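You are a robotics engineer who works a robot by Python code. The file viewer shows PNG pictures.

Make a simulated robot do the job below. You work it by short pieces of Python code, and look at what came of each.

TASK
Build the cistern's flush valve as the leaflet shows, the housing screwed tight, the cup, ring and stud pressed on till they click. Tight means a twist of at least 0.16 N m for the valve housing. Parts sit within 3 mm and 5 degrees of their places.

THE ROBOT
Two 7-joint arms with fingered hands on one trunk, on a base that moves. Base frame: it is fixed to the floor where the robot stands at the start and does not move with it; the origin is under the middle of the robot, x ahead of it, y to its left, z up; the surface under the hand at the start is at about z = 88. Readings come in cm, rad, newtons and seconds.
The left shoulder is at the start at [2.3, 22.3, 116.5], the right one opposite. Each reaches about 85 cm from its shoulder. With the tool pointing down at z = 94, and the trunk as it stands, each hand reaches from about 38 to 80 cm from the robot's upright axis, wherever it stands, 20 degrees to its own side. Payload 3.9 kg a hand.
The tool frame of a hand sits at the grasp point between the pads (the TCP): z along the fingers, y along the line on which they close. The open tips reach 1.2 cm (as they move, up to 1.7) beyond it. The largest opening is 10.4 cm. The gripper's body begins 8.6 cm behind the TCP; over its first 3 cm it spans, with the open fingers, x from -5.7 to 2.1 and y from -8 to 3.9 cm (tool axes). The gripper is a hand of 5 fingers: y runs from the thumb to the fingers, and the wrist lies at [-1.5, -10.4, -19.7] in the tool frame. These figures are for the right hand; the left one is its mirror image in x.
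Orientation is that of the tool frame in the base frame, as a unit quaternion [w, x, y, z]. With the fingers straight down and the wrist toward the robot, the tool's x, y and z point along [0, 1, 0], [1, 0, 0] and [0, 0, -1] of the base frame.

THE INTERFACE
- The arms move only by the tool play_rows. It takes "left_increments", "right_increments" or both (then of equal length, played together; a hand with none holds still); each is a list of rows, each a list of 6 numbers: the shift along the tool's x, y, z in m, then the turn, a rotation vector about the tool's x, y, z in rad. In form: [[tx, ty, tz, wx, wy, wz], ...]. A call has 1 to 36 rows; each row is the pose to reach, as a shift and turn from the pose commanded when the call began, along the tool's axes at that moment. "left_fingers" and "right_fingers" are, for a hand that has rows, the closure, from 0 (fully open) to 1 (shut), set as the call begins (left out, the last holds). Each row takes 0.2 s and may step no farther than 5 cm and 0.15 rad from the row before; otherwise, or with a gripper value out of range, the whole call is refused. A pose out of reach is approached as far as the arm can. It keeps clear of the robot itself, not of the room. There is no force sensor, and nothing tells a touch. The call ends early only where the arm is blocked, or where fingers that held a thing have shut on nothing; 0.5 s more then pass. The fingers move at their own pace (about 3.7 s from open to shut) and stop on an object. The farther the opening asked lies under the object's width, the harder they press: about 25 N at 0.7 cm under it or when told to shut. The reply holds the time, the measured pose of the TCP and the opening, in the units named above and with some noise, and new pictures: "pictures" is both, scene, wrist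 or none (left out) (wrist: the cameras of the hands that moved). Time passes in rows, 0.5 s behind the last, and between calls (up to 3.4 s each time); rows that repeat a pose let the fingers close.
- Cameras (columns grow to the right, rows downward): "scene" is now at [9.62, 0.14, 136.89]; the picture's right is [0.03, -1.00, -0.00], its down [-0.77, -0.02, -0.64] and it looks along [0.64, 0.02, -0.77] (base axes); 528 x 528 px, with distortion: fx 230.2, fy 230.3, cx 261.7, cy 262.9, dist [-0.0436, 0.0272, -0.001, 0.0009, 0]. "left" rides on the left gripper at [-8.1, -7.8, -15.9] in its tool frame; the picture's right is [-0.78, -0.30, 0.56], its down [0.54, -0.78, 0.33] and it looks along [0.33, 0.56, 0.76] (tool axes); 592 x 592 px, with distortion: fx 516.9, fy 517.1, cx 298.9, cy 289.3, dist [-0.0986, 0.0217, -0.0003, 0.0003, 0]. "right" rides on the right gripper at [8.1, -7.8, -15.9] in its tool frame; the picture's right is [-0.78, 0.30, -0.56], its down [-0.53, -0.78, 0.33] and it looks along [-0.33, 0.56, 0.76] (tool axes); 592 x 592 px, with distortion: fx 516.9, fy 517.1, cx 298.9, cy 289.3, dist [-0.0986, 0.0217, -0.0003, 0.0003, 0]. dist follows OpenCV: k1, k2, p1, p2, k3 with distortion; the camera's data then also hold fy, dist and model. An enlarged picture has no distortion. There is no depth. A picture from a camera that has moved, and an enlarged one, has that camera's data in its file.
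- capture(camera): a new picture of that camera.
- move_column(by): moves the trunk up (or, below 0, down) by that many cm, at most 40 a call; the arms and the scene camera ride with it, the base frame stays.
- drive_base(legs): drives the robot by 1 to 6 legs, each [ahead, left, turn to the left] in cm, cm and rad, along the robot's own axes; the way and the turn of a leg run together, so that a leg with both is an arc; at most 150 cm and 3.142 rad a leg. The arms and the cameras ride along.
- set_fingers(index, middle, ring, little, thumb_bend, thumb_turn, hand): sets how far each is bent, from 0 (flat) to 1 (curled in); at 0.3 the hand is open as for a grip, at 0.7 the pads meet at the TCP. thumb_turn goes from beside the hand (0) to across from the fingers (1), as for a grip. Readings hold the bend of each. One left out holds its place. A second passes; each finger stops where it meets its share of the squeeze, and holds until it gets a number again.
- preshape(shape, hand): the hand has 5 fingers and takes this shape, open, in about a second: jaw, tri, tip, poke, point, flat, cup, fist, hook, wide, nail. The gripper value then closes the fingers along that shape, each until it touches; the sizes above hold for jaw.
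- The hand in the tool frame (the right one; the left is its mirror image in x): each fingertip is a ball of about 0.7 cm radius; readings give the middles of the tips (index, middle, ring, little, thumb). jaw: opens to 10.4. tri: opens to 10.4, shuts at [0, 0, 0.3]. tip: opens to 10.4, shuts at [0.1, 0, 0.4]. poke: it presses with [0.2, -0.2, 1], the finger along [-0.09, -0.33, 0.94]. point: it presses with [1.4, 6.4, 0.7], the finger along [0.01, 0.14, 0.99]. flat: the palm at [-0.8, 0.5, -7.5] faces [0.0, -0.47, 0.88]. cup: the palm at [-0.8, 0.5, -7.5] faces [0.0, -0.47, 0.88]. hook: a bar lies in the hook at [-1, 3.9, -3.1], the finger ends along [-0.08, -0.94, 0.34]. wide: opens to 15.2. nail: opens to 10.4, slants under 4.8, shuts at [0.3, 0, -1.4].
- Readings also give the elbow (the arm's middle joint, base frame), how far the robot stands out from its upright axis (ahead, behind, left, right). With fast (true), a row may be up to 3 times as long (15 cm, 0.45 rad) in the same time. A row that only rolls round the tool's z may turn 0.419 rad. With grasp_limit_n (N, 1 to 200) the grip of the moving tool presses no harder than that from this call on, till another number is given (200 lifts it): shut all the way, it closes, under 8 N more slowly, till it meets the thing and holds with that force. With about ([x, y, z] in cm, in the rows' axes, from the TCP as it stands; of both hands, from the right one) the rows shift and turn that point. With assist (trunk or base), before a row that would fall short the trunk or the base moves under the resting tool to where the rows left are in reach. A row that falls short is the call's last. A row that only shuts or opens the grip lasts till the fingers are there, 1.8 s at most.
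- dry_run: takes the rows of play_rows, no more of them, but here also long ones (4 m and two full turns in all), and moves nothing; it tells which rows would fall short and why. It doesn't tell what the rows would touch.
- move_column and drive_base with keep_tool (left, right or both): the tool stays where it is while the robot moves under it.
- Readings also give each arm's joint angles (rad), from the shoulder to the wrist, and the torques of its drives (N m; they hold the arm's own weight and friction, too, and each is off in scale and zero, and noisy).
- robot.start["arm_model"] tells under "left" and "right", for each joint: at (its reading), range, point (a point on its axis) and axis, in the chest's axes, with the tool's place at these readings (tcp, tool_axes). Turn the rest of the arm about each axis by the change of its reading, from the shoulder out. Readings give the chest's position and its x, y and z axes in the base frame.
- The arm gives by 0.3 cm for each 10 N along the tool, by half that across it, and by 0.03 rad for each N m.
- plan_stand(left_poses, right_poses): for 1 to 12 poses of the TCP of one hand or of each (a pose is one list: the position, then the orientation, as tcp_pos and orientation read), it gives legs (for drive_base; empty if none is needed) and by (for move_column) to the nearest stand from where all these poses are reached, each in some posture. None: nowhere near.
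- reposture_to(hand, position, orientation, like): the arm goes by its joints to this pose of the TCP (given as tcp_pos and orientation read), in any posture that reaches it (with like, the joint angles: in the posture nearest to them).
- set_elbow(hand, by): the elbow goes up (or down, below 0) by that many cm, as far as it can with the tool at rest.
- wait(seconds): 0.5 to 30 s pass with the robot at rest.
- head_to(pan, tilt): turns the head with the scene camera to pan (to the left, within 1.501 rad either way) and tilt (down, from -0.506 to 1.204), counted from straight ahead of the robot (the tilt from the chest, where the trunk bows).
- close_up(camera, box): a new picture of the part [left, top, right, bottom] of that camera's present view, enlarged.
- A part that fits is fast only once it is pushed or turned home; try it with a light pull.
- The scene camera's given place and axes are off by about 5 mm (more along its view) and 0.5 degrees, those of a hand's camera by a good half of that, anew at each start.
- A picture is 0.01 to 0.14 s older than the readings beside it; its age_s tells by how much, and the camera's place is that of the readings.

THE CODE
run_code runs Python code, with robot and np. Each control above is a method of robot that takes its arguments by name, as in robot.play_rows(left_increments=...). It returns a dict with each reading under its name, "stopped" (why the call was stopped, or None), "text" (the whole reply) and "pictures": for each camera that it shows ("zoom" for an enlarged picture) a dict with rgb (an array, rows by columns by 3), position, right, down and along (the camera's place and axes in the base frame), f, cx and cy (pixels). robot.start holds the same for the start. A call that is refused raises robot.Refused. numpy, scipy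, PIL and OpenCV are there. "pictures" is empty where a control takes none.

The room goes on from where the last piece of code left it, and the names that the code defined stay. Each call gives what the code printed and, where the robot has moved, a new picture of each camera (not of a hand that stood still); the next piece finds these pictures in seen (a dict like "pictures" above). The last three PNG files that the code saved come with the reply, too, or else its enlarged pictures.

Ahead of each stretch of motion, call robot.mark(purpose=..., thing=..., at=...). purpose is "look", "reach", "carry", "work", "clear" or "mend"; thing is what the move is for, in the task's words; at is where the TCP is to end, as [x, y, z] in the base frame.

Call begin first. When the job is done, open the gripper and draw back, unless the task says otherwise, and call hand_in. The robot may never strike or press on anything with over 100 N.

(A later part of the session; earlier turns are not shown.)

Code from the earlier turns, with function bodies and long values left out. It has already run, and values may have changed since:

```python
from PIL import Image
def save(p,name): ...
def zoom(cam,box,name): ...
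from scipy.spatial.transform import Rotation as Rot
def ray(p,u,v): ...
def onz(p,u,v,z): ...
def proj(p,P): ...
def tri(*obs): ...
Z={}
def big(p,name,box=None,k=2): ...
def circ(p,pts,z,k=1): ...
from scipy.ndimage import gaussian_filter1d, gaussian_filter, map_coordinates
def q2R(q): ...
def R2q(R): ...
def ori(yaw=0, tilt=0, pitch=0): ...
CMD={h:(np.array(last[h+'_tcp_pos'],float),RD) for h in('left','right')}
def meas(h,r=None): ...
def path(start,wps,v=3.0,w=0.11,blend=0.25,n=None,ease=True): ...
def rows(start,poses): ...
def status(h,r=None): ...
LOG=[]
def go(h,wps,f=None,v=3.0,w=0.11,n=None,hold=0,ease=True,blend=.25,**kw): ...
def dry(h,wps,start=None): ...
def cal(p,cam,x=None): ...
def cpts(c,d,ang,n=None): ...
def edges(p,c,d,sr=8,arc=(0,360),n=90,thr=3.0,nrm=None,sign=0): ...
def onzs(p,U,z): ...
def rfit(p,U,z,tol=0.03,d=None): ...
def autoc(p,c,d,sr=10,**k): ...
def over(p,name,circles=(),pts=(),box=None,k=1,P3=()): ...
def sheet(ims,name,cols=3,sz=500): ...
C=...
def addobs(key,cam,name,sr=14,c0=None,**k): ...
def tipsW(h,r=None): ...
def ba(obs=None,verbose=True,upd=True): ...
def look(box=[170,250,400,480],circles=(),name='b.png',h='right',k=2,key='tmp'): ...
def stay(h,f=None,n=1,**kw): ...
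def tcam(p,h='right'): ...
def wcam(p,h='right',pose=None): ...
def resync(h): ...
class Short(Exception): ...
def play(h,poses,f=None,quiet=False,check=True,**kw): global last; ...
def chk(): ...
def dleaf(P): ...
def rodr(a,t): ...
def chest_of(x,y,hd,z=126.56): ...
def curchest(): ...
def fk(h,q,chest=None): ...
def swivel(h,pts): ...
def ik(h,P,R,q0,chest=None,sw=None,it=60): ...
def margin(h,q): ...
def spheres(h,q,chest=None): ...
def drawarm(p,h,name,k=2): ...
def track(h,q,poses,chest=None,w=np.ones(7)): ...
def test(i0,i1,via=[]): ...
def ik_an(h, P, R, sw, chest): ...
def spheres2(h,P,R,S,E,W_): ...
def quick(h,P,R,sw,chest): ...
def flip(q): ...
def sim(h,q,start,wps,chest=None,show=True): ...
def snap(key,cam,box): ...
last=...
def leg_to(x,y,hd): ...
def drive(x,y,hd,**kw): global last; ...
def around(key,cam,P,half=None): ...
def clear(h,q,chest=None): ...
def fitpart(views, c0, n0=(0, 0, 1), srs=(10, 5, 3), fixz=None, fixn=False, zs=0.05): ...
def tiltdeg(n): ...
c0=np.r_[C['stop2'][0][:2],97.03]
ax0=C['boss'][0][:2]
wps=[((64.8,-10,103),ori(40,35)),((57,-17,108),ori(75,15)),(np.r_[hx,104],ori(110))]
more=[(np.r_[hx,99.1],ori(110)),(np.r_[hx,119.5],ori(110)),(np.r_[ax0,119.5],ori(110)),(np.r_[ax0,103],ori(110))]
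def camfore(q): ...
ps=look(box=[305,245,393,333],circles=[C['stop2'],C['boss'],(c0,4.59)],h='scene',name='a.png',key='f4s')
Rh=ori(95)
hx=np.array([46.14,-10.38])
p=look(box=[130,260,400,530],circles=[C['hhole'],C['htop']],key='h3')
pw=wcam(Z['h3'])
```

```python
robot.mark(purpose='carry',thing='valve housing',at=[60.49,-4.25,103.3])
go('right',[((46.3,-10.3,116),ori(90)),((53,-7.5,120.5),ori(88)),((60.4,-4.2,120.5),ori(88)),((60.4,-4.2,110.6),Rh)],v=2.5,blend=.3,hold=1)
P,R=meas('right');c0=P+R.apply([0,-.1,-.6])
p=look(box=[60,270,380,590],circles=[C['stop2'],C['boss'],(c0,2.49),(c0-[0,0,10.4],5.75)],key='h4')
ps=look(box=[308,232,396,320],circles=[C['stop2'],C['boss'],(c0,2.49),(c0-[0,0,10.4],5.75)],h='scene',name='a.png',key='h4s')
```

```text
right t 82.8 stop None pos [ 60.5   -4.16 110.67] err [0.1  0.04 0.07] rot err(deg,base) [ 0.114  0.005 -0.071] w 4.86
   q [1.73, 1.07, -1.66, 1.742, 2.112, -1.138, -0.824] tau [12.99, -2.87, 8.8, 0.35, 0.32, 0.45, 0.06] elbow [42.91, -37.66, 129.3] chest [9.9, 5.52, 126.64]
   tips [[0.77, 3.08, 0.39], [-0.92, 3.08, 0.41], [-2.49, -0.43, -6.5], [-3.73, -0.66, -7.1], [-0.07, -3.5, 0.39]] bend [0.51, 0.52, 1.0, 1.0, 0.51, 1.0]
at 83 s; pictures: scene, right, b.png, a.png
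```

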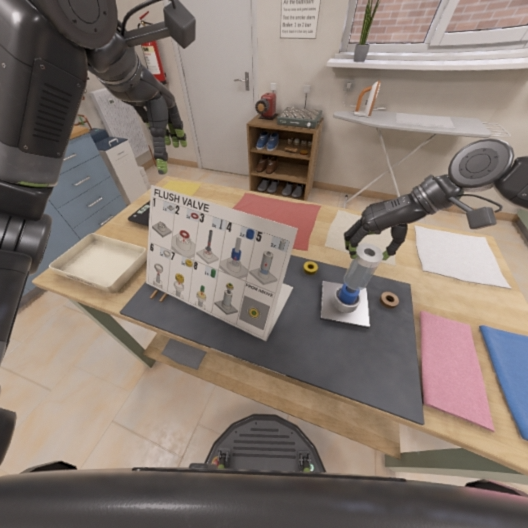

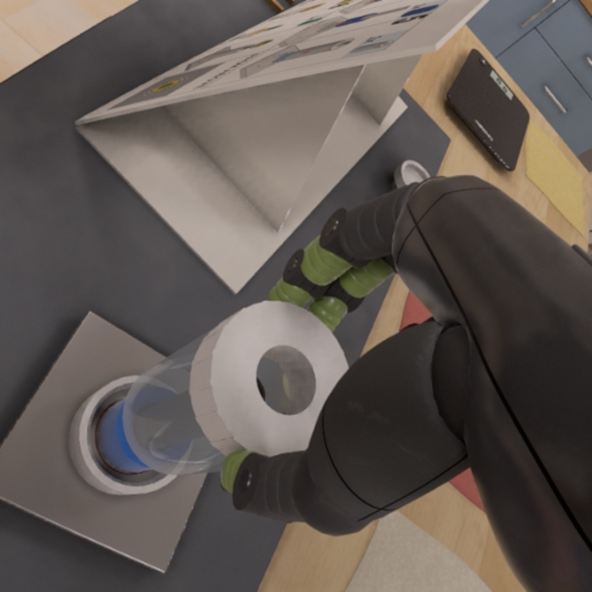

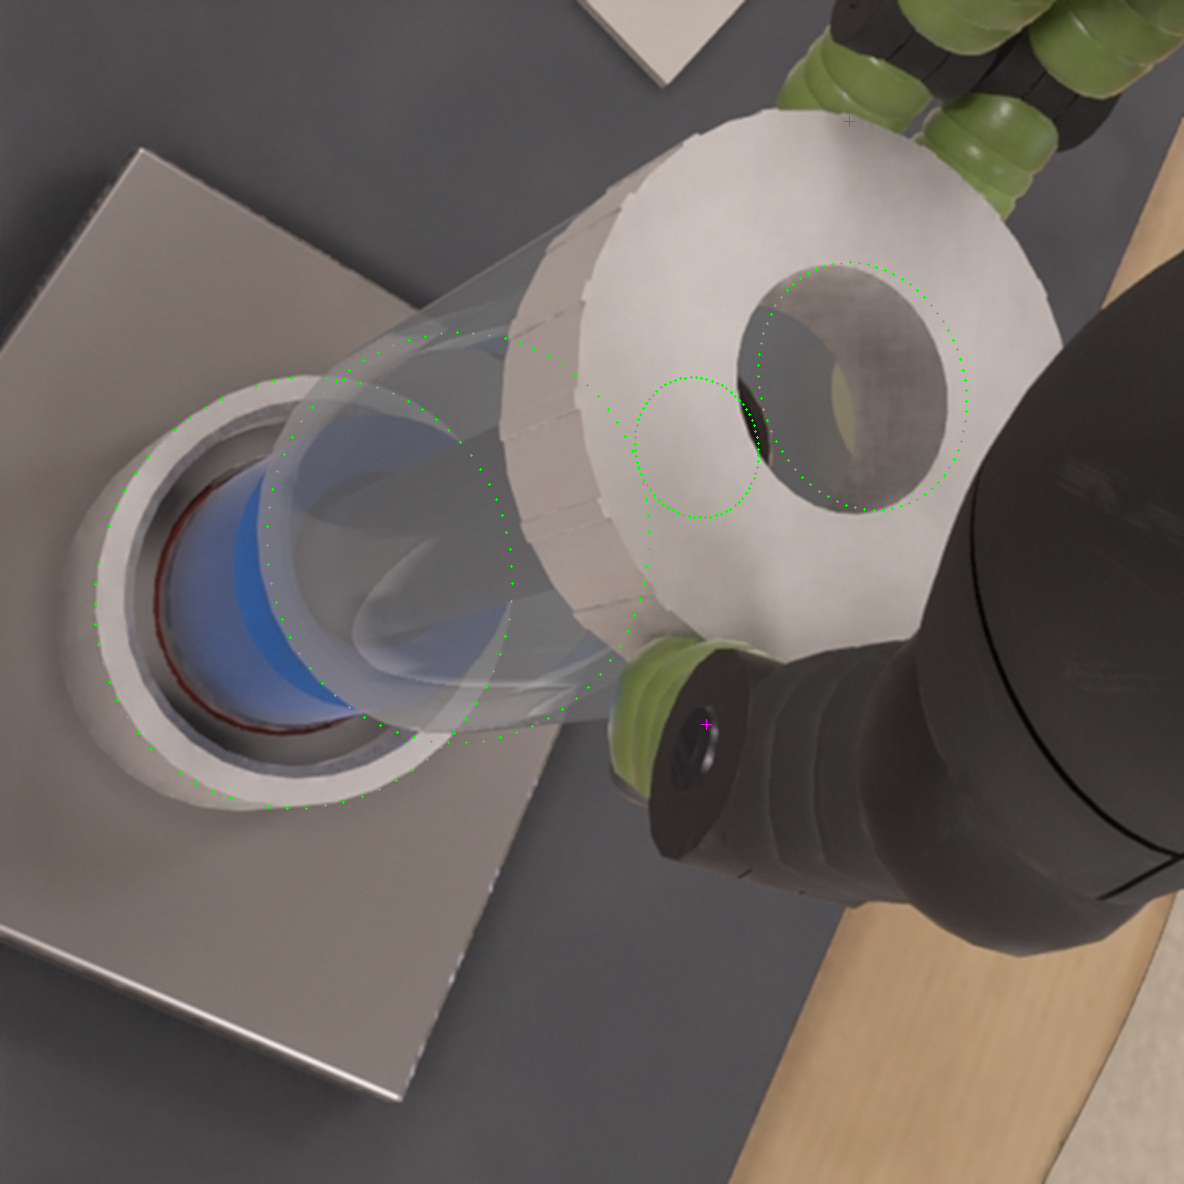

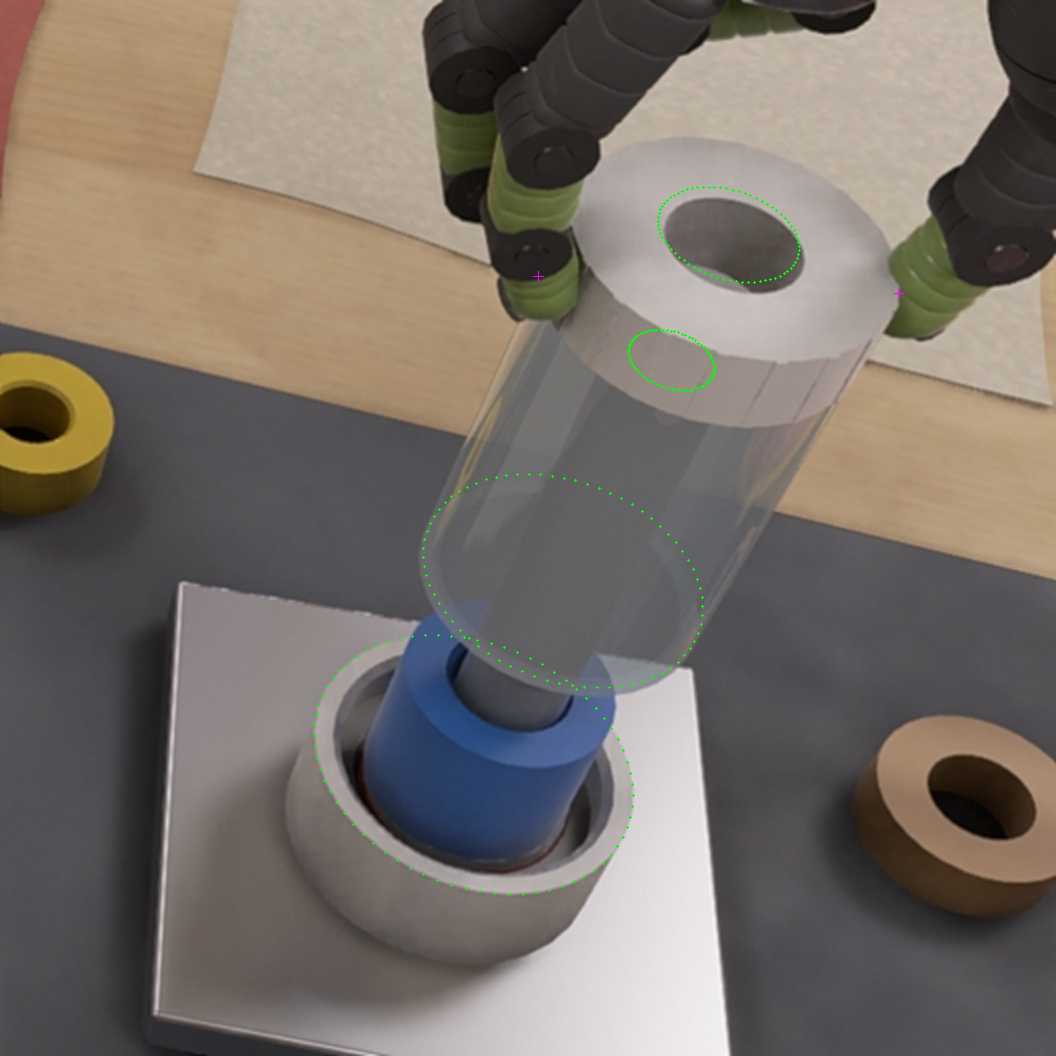

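```python
print('ref bottom',autoc(cal(Z['h2'],'right'),np.r_[hx,89.25],5.75,8,arc=(120,270),thr=1)[:2],autoc(cal(Z['hous'],'scene'),np.r_[hx,89.25],5.75,3,arc=(90,250),thr=1)[:2])
HW=[(0,2.49,{}),(0,5.835,{}),(-10.4,5.78,{'arc':(150,300),'thr':1.5,'k':.6})]
HS=[(0,2.49,{'k':.6}),(0,5.835,{'k':.6}),(-10.4,5.78,{'arc':(90,240),'thr':1.5,'k':.4})]
c,n=fitpart([(p,HW),(ps,HS)],c0+[-.1,-.05,-.1]);print(c,tiltdeg(n),c-10.4*n)
for v in [(p,HW),(ps,HS)]:
    c_,n_=fitpart([v],c,n,fixz=c[2],zs=.005);print(c_,tiltdeg(n_),c_-10.4*n_)
print(autoc(p,*C['boss'],6,arc=(100,290))[:2],autoc(ps,*C['boss'],3)[:2])
a=over(p,None,circles=[(c,2.49,n),(c,5.835,n),(c-10.4*n,5.78,n)],k=2);b=over(ps,None,circles=[(c,2.49,n),(c,5.835,n),(c-10.4*n,5.78,n)],k=2)
Image.fromarray(np.hstack([a[50:850,200:1100],b[50:850,350:1000]])).save('a.png')
```

```text
ref bottom (array([ 46.138, -10.44 ,  89.25 ]), np.float64(5.774120876093999)) (array([ 46.227, -10.361,  89.25 ]), np.float64(5.8100722920681855))
[ 60.36   -4.378 111.168] [-0.005 -1.046] [ 60.36   -4.188 100.77 ]
[ 60.366  -4.367 111.167] [-0.01  -1.007] [ 60.368  -4.184 100.769]
[ 60.352  -4.387 111.167] [-0.002 -1.032] [ 60.353  -4.2   100.769]
(array([60.476, -4.19 , 93.944]), np.float64(7.18218972758719)) (array([60.501, -4.235, 93.944]), np.float64(7.180132522681155))
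at 83 s; pictures: a.png
```

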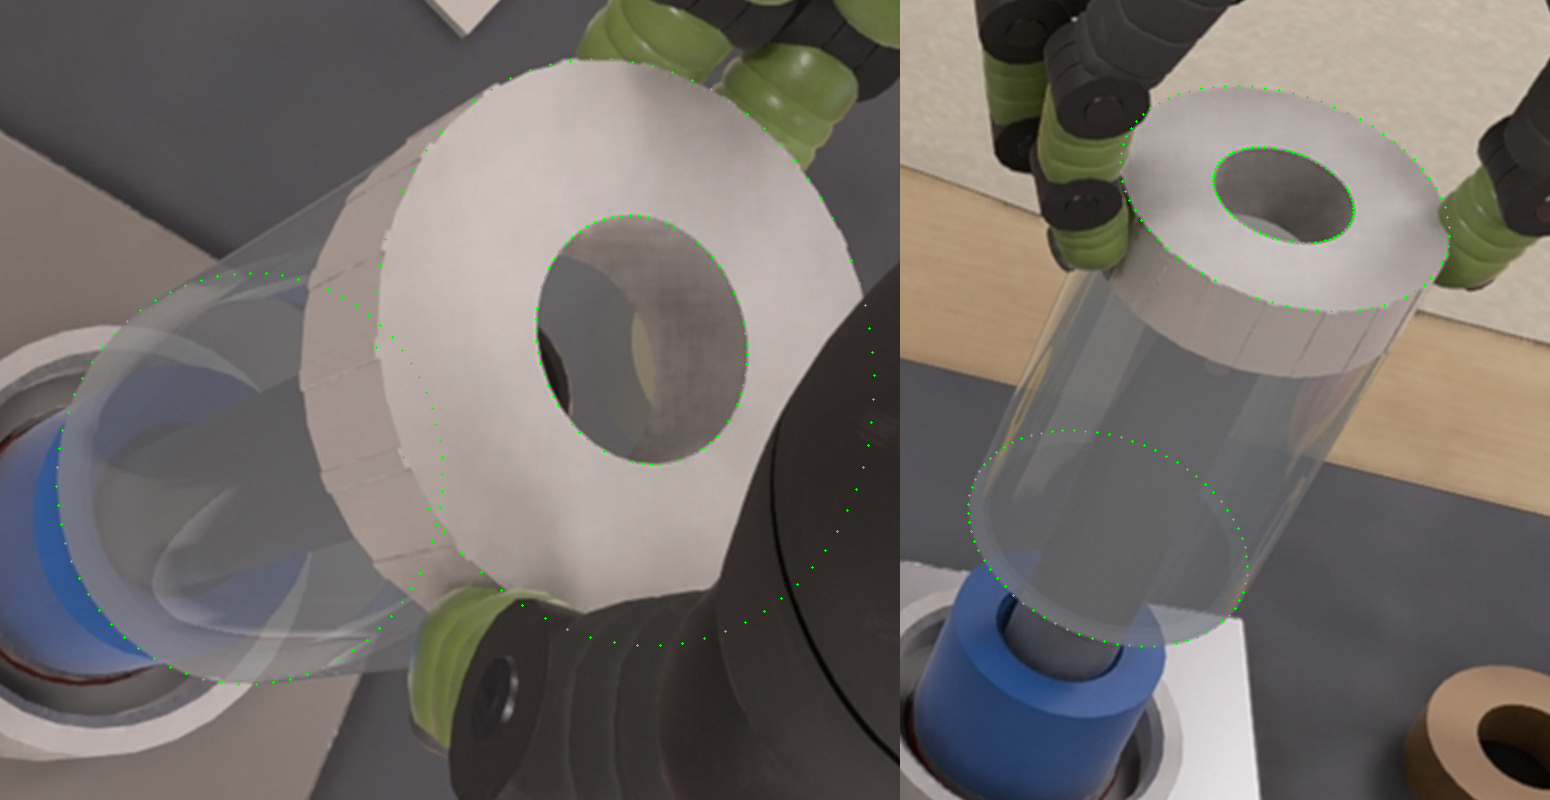

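```python
def align(c,n,ct,nt=(0,0,1),h='right'):
    nt=np.array(nt,float)/np.linalg.norm(nt);dR=Rot.from_rotvec(np.cross(n,nt));P,R=CMD[h]
    return np.array(ct)+dR.apply(P-c),dR*R
Pn,Rn=align(c,n,[60.485,-4.26,c[2]],(0,-.002,1));print(Pn)
go('right',[(Pn-[0,0,1],Rn),(Pn-[0,0,6.2],Rn)],v=0.8,hold=1)
def hchk(ztop,fit=True):
    global p,ps,c,n
    c0=np.r_[60.49,-4.24,ztop];cc=[C['stop2'],C['boss'],(c0,5.835),(c0-[0,0,10.4],5.78)]
    p=look(box=[90,250,400,560],circles=cc,key='h4')
    ps=look(box=[305,245,393,333],circles=cc,h='scene',name='a.png',key='h4s')
    if fit:
        c,n=fitpart([(p,HW[1:]),(ps,HS[1:])],c0,srs=(6,4,3));print(c,tiltdeg(n),c-10.4*n)
        for v in [(p,HW[1:]),(ps,HS[1:])]:
            c_,n_=fitpart([v],c,n,srs=(6,4,3),fixz=c[2],zs=.005);print(c_,tiltdeg(n_),c_-10.4*n_)
    print('boss',autoc(ps,*C['boss'],3)[:2])
hchk(104.97)
```

```text
[ 60.525  -4.091 110.597]
right t 85.4 stop None pos [ 60.48  -4.14 104.43] err [-0.045 -0.049  0.033] rot err(deg,base) [ 0.02  -0.16  -0.069] w 4.86
   q [1.607, 1.061, -1.684, 1.744, 2.04, -1.033, -0.867] tau [13.34, -1.75, 8.55, 1.26, 0.22, 0.58, 0.1] elbow [43.58, -37.3, 127.06] chest [9.9, 5.52, 126.64]
   tips [[0.77, 3.08, 0.39], [-0.79, 3.13, 0.42], [-2.49, -0.43, -6.5], [-3.73, -0.66, -7.1], [-0.07, -3.5, 0.39]] bend [0.51, 0.52, 1.0, 1.0, 0.51, 1.0]
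[ 60.467  -4.303 104.993] [0.128 0.049] [60.444 -4.312 94.593]
[ 60.456  -4.314 104.993] [0.11  0.038] [60.436 -4.32  94.593]
[ 60.487  -4.287 104.993] [ 0.126 -0.037] [60.464 -4.28  94.593]
boss (array([60.507, -4.236, 93.944]), np.float64(7.182377161325959))
at 85 s; pictures: scene, right, b.png, a.png
```

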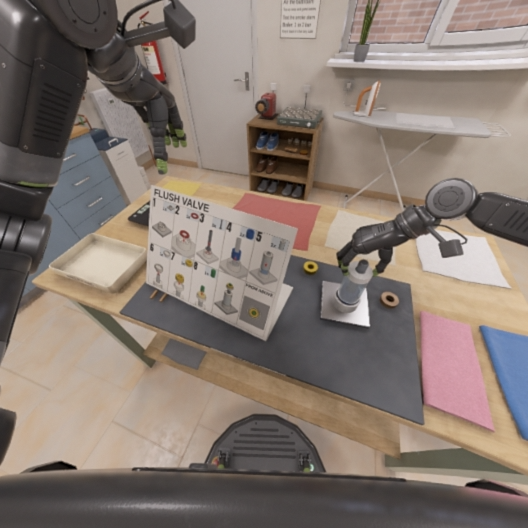

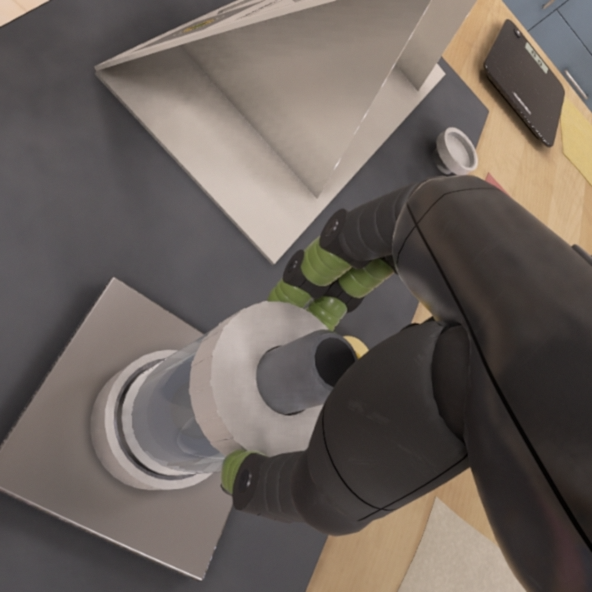

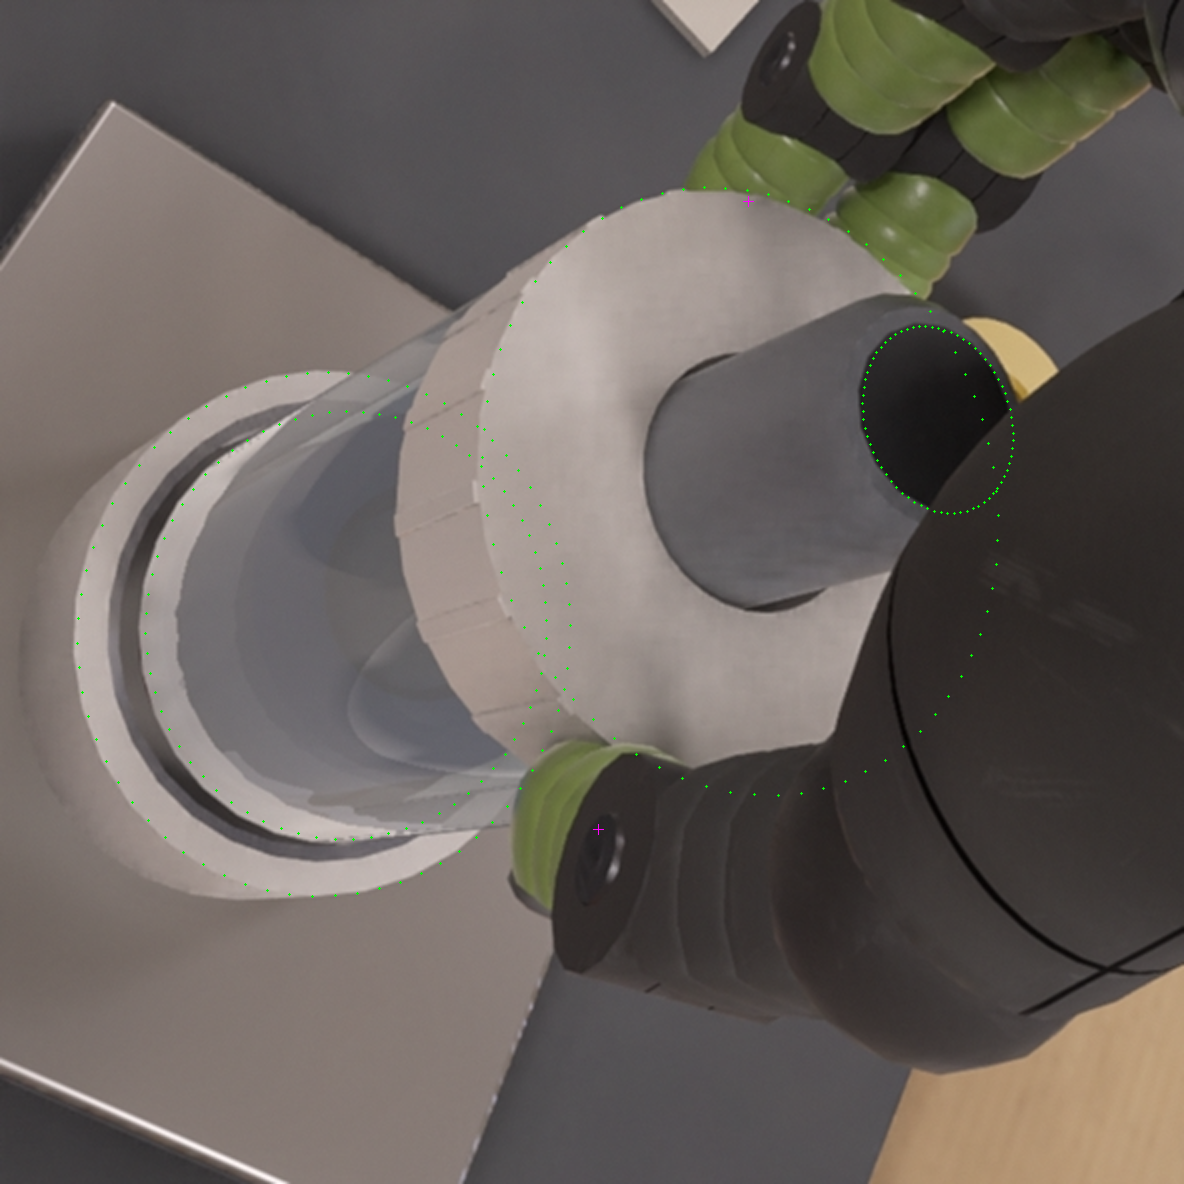

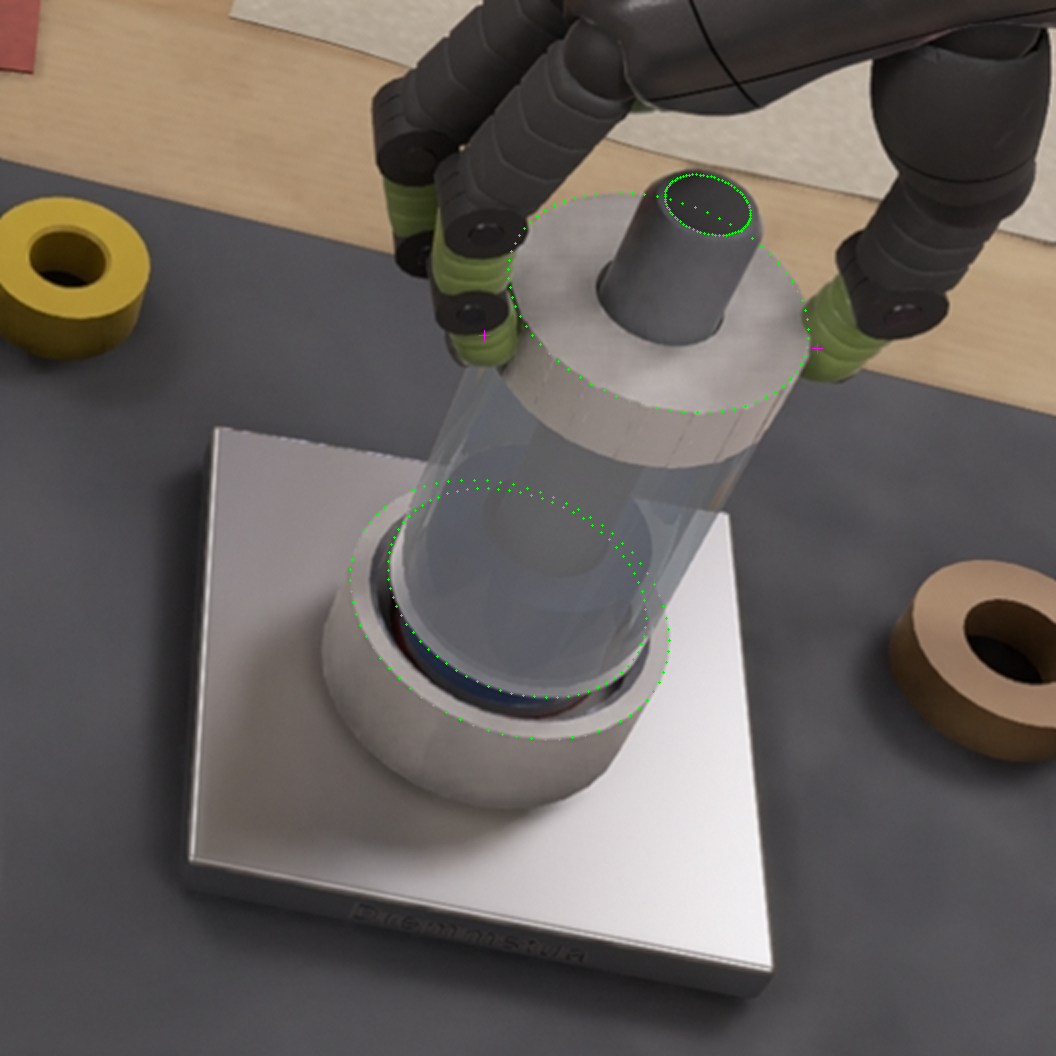

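```python
def Jt(r,h='right'):
    ch=(np.array(r['chest position']),np.array(r['chest axes']).T);p_,Rm,pts,ax=fk(h,r[h+'_joint angles'],ch)
    return np.c_[np.cross(ax,(p_-pts)/100),ax],pts,ax,p_,Rm
def gfeat(r):
    J,pts,ax,p_,Rm=Jt(r);g=np.array([0,0,1.]);F=[]
    Ms=[((pts[1]+pts[3])/2,3),(pts[3],3),((pts[3]+pts[5])/2,5),(pts[5],5),(p_,7),(p_+Rm@[10,0,0],7),(p_+Rm@[0,-10,0],7),(p_+Rm@[0,0,-10],7)]
    for X,k in Ms:F.append([(np.cross(ax[j],(X-pts[j])/100)@g) if j<k else 0 for j in range(7)])
    return np.c_[np.array(F).T,np.eye(7)]
SIG=np.array([.35,.4,.25,.25,.08,.08,.045])
free=[r for i,(h_,c_,r) in enumerate(LOG) if i not in(3,15)]
A=np.vstack([gfeat(r)/SIG[:,None] for r in free]);b=np.concatenate([np.array(r['right_joint torques'])/SIG for r in free]);GP=np.linalg.lstsq(A,b,rcond=1e-6)[0]
print('resid sd',((A@GP-b).reshape(-1,7)*SIG).std(0))
def wrench(r=None):
    r=r or last;d=(gfeat(r)@GP-np.array(r['right_joint torques']))/SIG;J=Jt(r)[0]/SIG[:,None]
    Lm=np.diag(1/np.array([10,10,50,.3,.3,1.])**2);return np.linalg.solve(J.T@J+Lm,J.T@d)
W=np.array([wrench(r) for r in free]);print('noise',W.std(0),'contacts',wrench(LOG[3][2]),wrench(LOG[15][2]),'now',wrench())
Pn=CMD['right'][0]+[.04,.05,0]
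for dz in (1.1,1.35,1.6,1.85):
    go('right',[(Pn-[0,0,dz],Rn)],v=0.4,quiet=True);w=wrench();print(dz,meas('right')[0],meas('right')[0]-CMD['right'][0],w)
    if w[2]>3:break
hchk(meas('right')[0][2]+.55,fit=False);print(autoc(ps,np.r_[60.49,-4.24,meas('right')[0][2]+.55],5.835,4)[:2])
```

```text
resid sd [0.331 0.374 0.176 0.256 0.056 0.07  0.04 ]
noise [0.858 0.582 0.616 0.122 0.167 0.134] contacts [-1.24  -0.441  4.566 -0.225 -0.134 -0.216] [ 0.314  0.947  3.266 -0.239  0.093 -0.177] now [-0.551 -0.562 -0.006  0.068 -0.06  -0.04 ]
1.1 [ 60.68  -4.05 103.3 ] [ 0.115 -0.009  0.003] [ 1.045  0.647 -0.441 -0.126  0.298  0.184]
1.35 [ 60.59  -3.99 103.25] [0.025 0.051 0.203] [-2.642 -0.891  2.365 -0.063 -0.169 -0.141]
1.6 [ 60.6   -3.99 103.22] [0.035 0.051 0.423] [-2.877 -0.666  6.411 -0.018 -0.307 -0.237]
boss (array([60.497, -4.241, 93.944]), np.float64(7.182133539039681))
(array([ 60.442,  -4.227, 103.77 ]), np.float64(5.82058250344708))
at 88 s; pictures: scene, right, b.png, a.png
```

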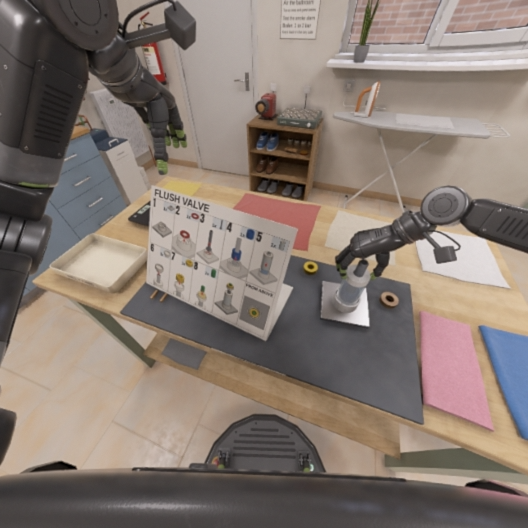

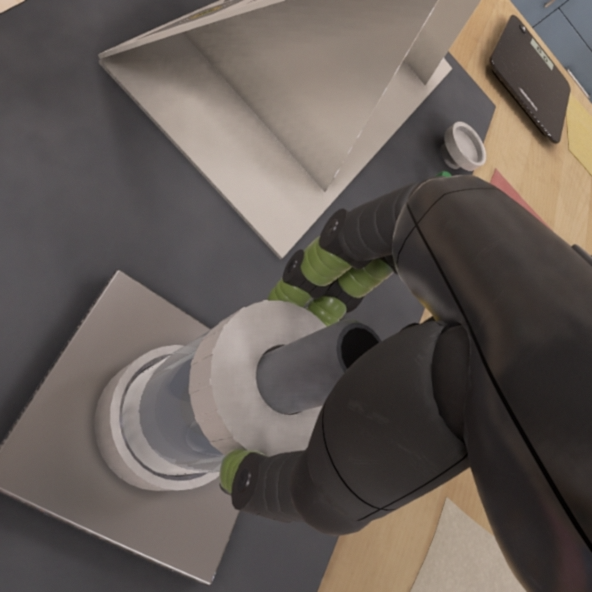

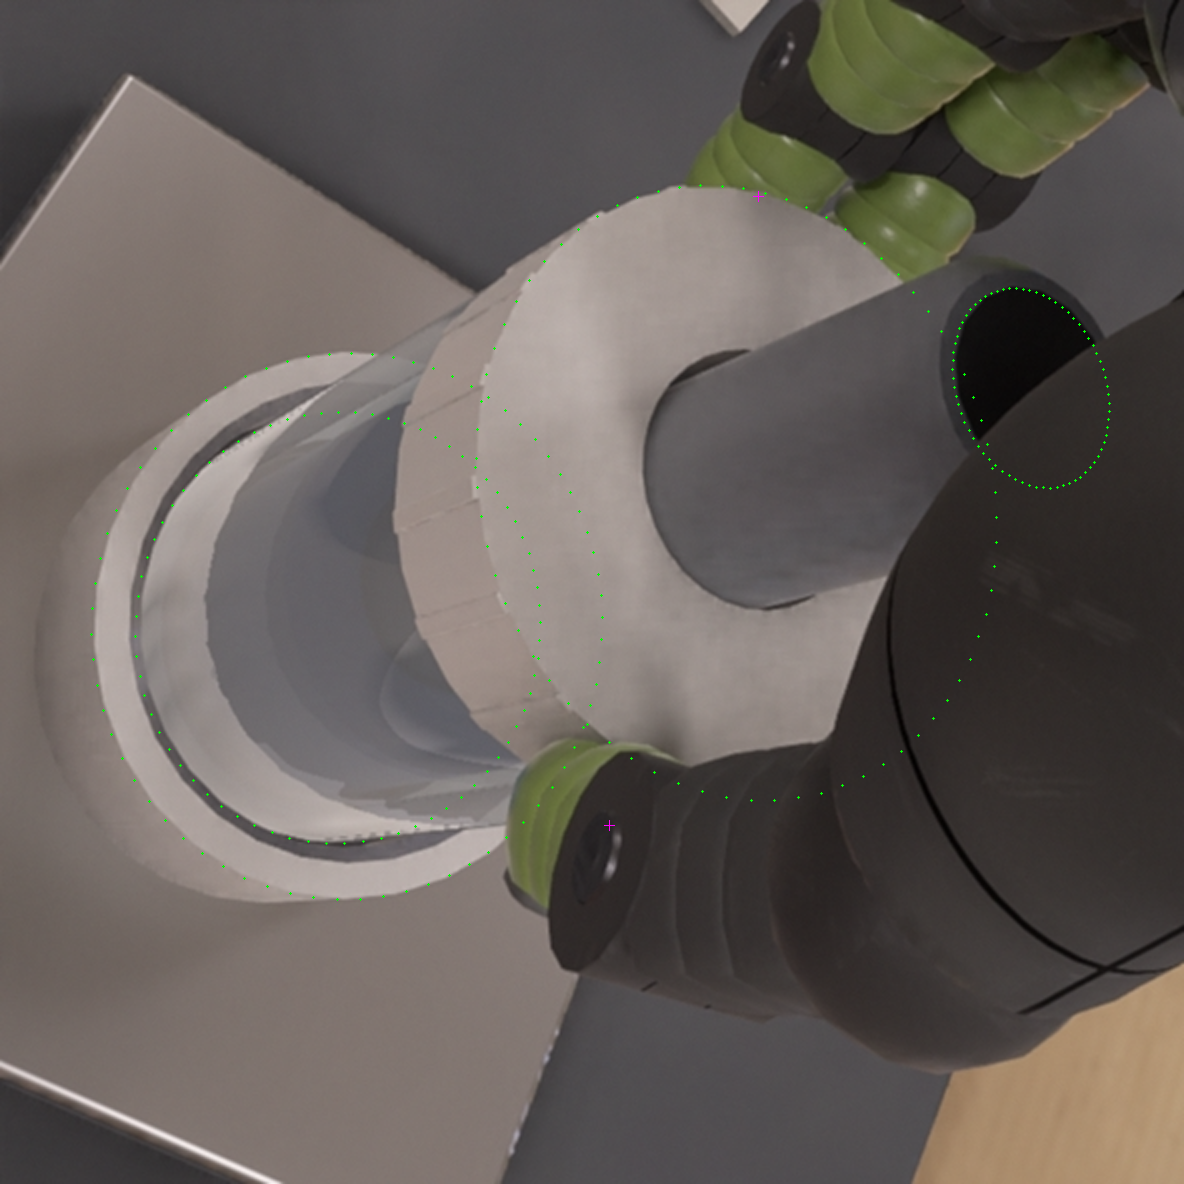

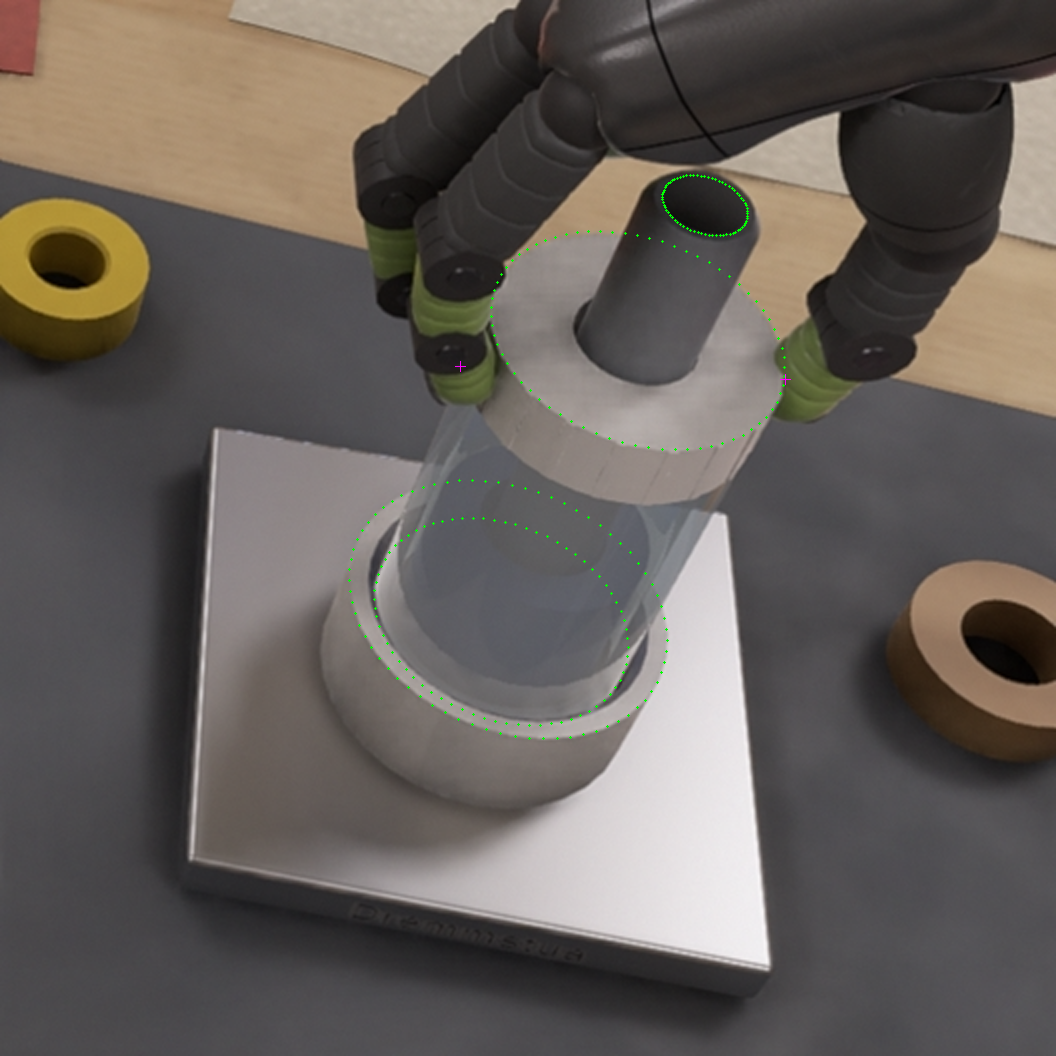

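```python
P,R=meas('right');pw=wcam(Z['h4']);c,n=fitpart([(pw,HW[1:2])],np.r_[60.49,-4.24,103.8],srs=(8,4,3),fixn=True);inh=R.inv().apply(c-P);print(inh)
def turnposes(start,cen,deg,dz,step=7.0):
    N=max(2,int(np.ceil(abs(deg)/step*1.2)));u=np.arange(1,N+1)/N;a=.17;vm=1/(1-a)
    if N>4:u=np.where(u<a,vm*u*u/(2*a),np.where(u>1-a,1-vm*(1-u)**2/(2*a),vm*(u-a/2)))
    out=[]
    for t in u:
        Rz=Rot.from_euler('z',deg*t,degrees=True);out.append((cen+Rz.apply(start[0]-cen)+[0,0,dz*t],Rz*start[1]))
    return out
def turn(deg,dz,f=None,step=7.0,**kw):
    cen=CMD['right'][0]+CMD['right'][1].apply(inh);play('right',turnposes(CMD['right'],cen,deg,dz,step),f,**kw);print('   wrench',wrench())
def yawof(R):y=R.apply([0,1,0]);return np.degrees(np.arctan2(y[1],y[0]))
PC=[onz(ps,u/2,v/2,90.5) for u,v in[(215,429),(190,859),(769,965)]];print(PC)
def hs(zt):
    global ps
    ps=snap('hs','scene',[305,245,393,333]);b=autoc(ps,*C['boss'],4)[0]
    try:
        c,d,U=autoc(ps,np.r_[b[:2],zt],5.825,6);o=ps['position'];dv=(c-o)[:2];t=((b-o)[:2]@dv)/(dv@dv);X=o+(c-o)*t;print('boss',b,'housing top',X,len(U))
    except Exception as e:X=np.r_[b[:2],zt];print('nofit',b)
    over(ps,'a.png',circles=[C['boss'],(X,5.825),C['stop2']],P3=PC,k=2);return X[2]
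hs(103.77)
robot.mark(purpose='work',thing='valve housing',at=[60.5,-4.2,103])
turn(-105,-0.08);hs(103.7)
```

```text
[ 0.079 -0.088 -0.478]
[array([66.675,  2.478, 90.5  ]), array([53.874,  1.705, 90.5  ]), array([ 54.785, -11.08 ,  90.5  ])]
boss [60.496 -4.242 93.944] housing top [ 60.496  -4.244 103.712] 57
right t 91.6 stop None pos [ 60.69  -4.27 103.04] err [ 0.13  -0.051  0.323] rot err(deg,base) [ 0.284 -0.457  0.342] w 4.95
   q [1.653, 0.927, -1.794, 2.169, 0.885, -1.496, 1.749] tau [10.72, -2.06, 6.08, 1.86, -0.53, -0.17, 0.13] elbow [46.12, -33.74, 128.02] chest [9.8, 5.52, 126.57]
   tips [[0.92, 3.04, 0.37], [-0.92, 3.09, 0.38], [-2.49, -0.43, -6.5], [-3.73, -0.66, -7.1], [-0.07, -3.5, 0.39]] bend [0.52, 0.52, 1.0, 1.0, 0.51, 1.0]
   wrench [ 1.041 -0.842  4.189  0.092  0.152  0.114]
boss [60.5   -4.235 93.944] housing top [ 60.498  -4.242 103.616] 45
at 92 s; pictures: scene, right, a.png
```

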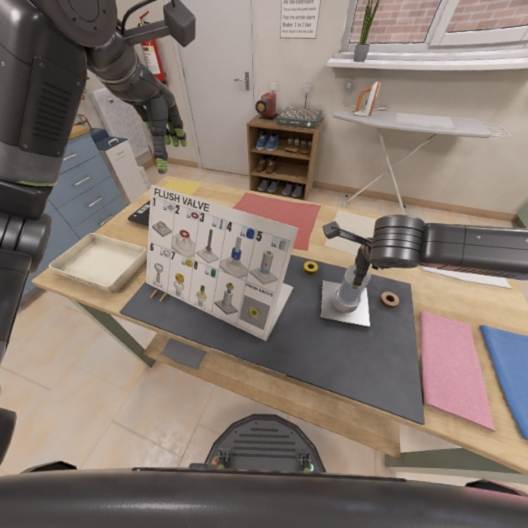

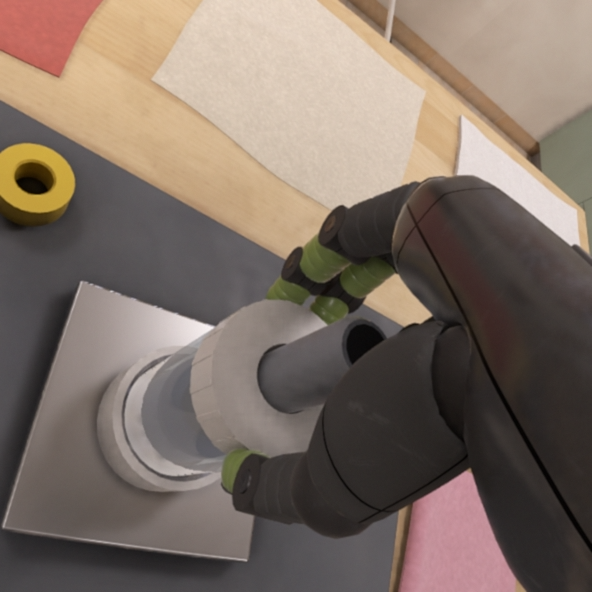

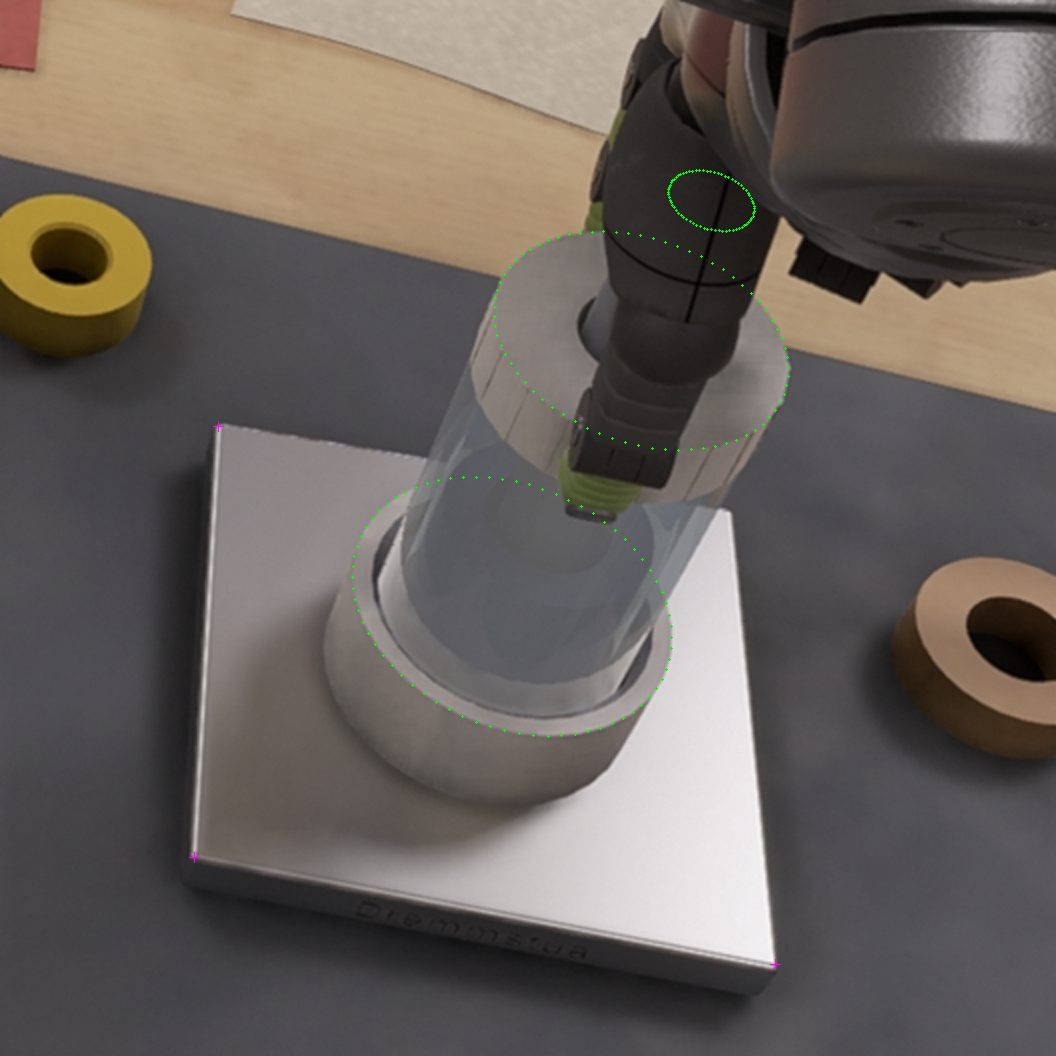

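```python
ztop=103.616;TOT=105
def ribs():
    pt=tcam(snap('rib','right',[170,280,370,480]));c_,n_=fitpart([(pt,[(0,5.835,{'arc':(-60,150)})])],inh,n0=(0,0,1),srs=(10,5,3),fixn=True)
    ang=np.arange(-70,40,.25);v=0;g=pt['rgb'].astype(float).mean(2)
    for dz in np.linspace(.3,1.3,8):
        u=proj(pt,cpts(c_+[0,0,dz],5.85,ang));v=v+map_coordinates(g,[u[:,1],u[:,0]],order=1)
    v=v-gaussian_filter1d(v,10);return ang,v/8,c_
def ribshift(a,b):
    sh=np.arange(-44,45);sc=[np.dot(a[1][50:-50],np.roll(b[1],-k)[50:-50]) for k in sh];return sh[int(np.argmax(sc))]*.25,round(max(sc)/np.linalg.norm(a[1][50:-50])/np.linalg.norm(b[1][50:-50]),2)
def regrip(yaw1=100,lim=8):
    P,R=CMD['right'];zt=ztop-0.52
    a=[(np.r_[P[:2],P[2]+(zt-P[2])*t],R) for t in(.6,1,1)]
    Rn_=ori(yaw1);Pn_=np.r_[60.45,-4.24,zt]-Rn_.apply([inh[0],inh[1],0])
    play('right',a+path(a[-1],[(Pn_,Rn_)],w=.135),0.34,quiet=True,grasp_limit_n=lim)
    stay('right',1.0,1,quiet=True);print('regrip w',last['right_width'],meas('right')[0],wrench())
def stroke(deg,dz):
    global ztop,TOT
    a=ribs();turn(-deg,dz,quiet=True);b=ribs();TOT+=deg;z0=ztop;ztop=hs(ztop-deg/360*.33)
    print('TOT',TOT,'dz',round(ztop-z0,3),'slip',ribshift(a,b),'yaw',round(yawof(meas('right')[1]),1),'w',last['right_width'],'tau',last['right_joint torques'][4:]);return wrench()
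regrip()
w=stroke(60,-0.2)
if w[5]<0.33:w=stroke(60,-0.06)
```

```text
regrip w 5.1 [ 60.7   -4.17 103.13] [ 0.213 -0.752 -0.533  0.152 -0.013  0.027]
   wrench [-0.5    0.147  2.87   0.134  0.064  0.086]
boss [60.503 -4.24  93.944] housing top [ 60.506  -4.23  103.573] 54
TOT 165 dz -0.043 slip (np.float64(-1.0), np.float64(0.78)) yaw 40.0 w 5.04 tau [-0.75, 0.12, 0.05]
   wrench [-0.66   1.327  2.982  0.227 -0.102  0.237]
boss [60.491 -4.233 93.944] housing top [ 60.488  -4.243 103.525] 44
TOT 225 dz -0.048 slip (np.float64(-0.25), np.float64(0.81)) yaw -20.2 w 5.02 tau [-0.63, -0.92, 0.09]
at 103 s; pictures: scene, right, a.png
```

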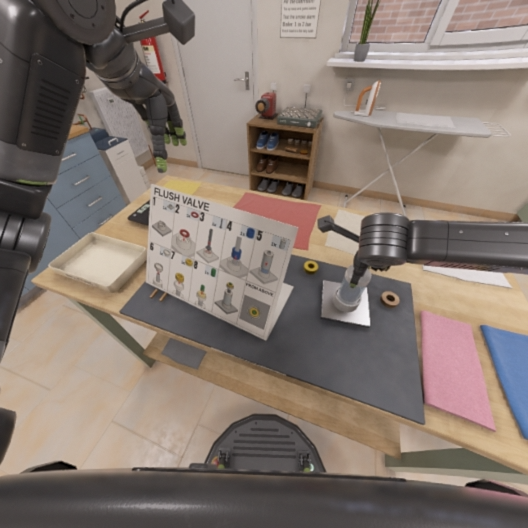

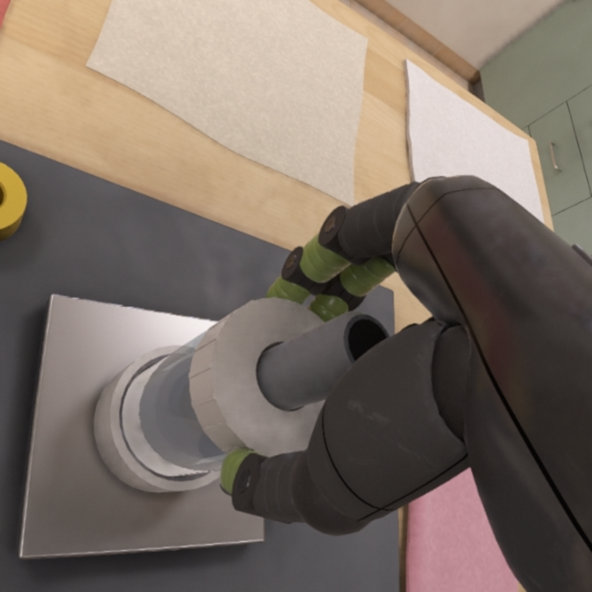

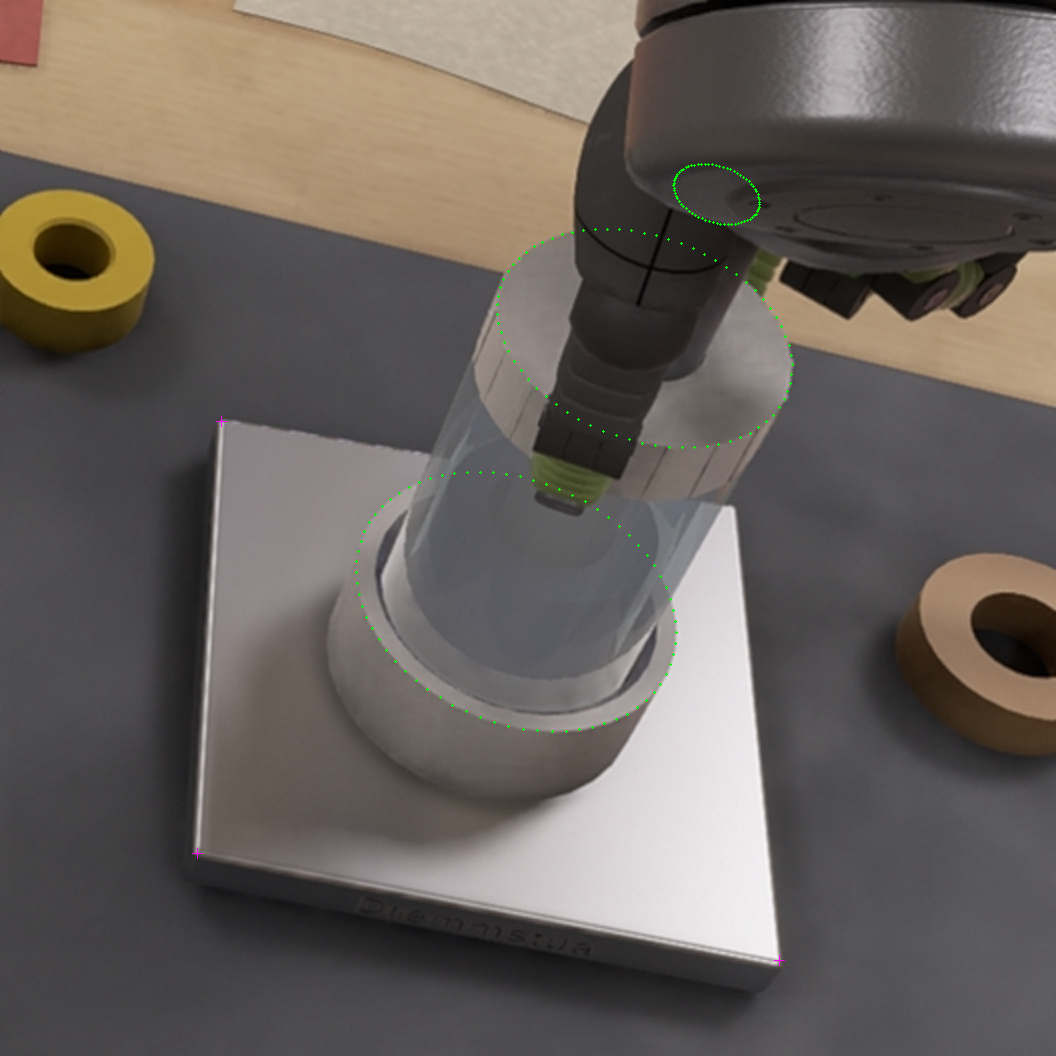

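```python
def stroke(deg,dz,step=7.0):
    global ztop,TOT
    a=ribs();turn(-deg,dz,step=step,quiet=True);b=ribs();TOT+=deg;z0=ztop;ztop=hs(ztop-deg/360*.3);sl=ribshift(a,b)
    print('TOT',TOT,'dz',round(ztop-z0,3),'slip',sl,'yaw',round(yawof(meas('right')[1]),1),'w',last['right_width'],'tau',last['right_joint torques'][4:])
    return abs(sl[0])<2.5 and (z0-ztop)>deg/360*.3-0.03
ok=True
for i in range(2):
    regrip();ok=stroke(120,-0.25)
    if not ok:break
```

```text
regrip w 5.09 [ 60.54  -4.21 102.97] [-0.554  0.445 -0.116 -0.067 -0.124 -0.124]
   wrench [-1.937  2.096  2.06   0.178 -0.275  0.158]
boss [60.49  -4.236 93.944] housing top [ 60.487  -4.248 103.432] 46
TOT 345 dz -0.093 slip (np.float64(-1.25), np.float64(0.75)) yaw -20.0 w 5.04 tau [-0.78, -1.03, 0.03]
regrip w 5.08 [ 60.65  -4.15 102.91] [ 0.639  1.861 -0.548 -0.112  0.143  0.14 ]
   wrench [-0.978  2.744  2.142  0.031 -0.058  0.066]
boss [60.497 -4.244 93.944] housing top [ 60.492  -4.259 103.336] 45
TOT 465 dz -0.096 slip (np.float64(-1.75), np.float64(0.61)) yaw -20.0 w 5.06 tau [-0.8, -1.01, 0.05]
at 127 s; pictures: scene, a.png
```

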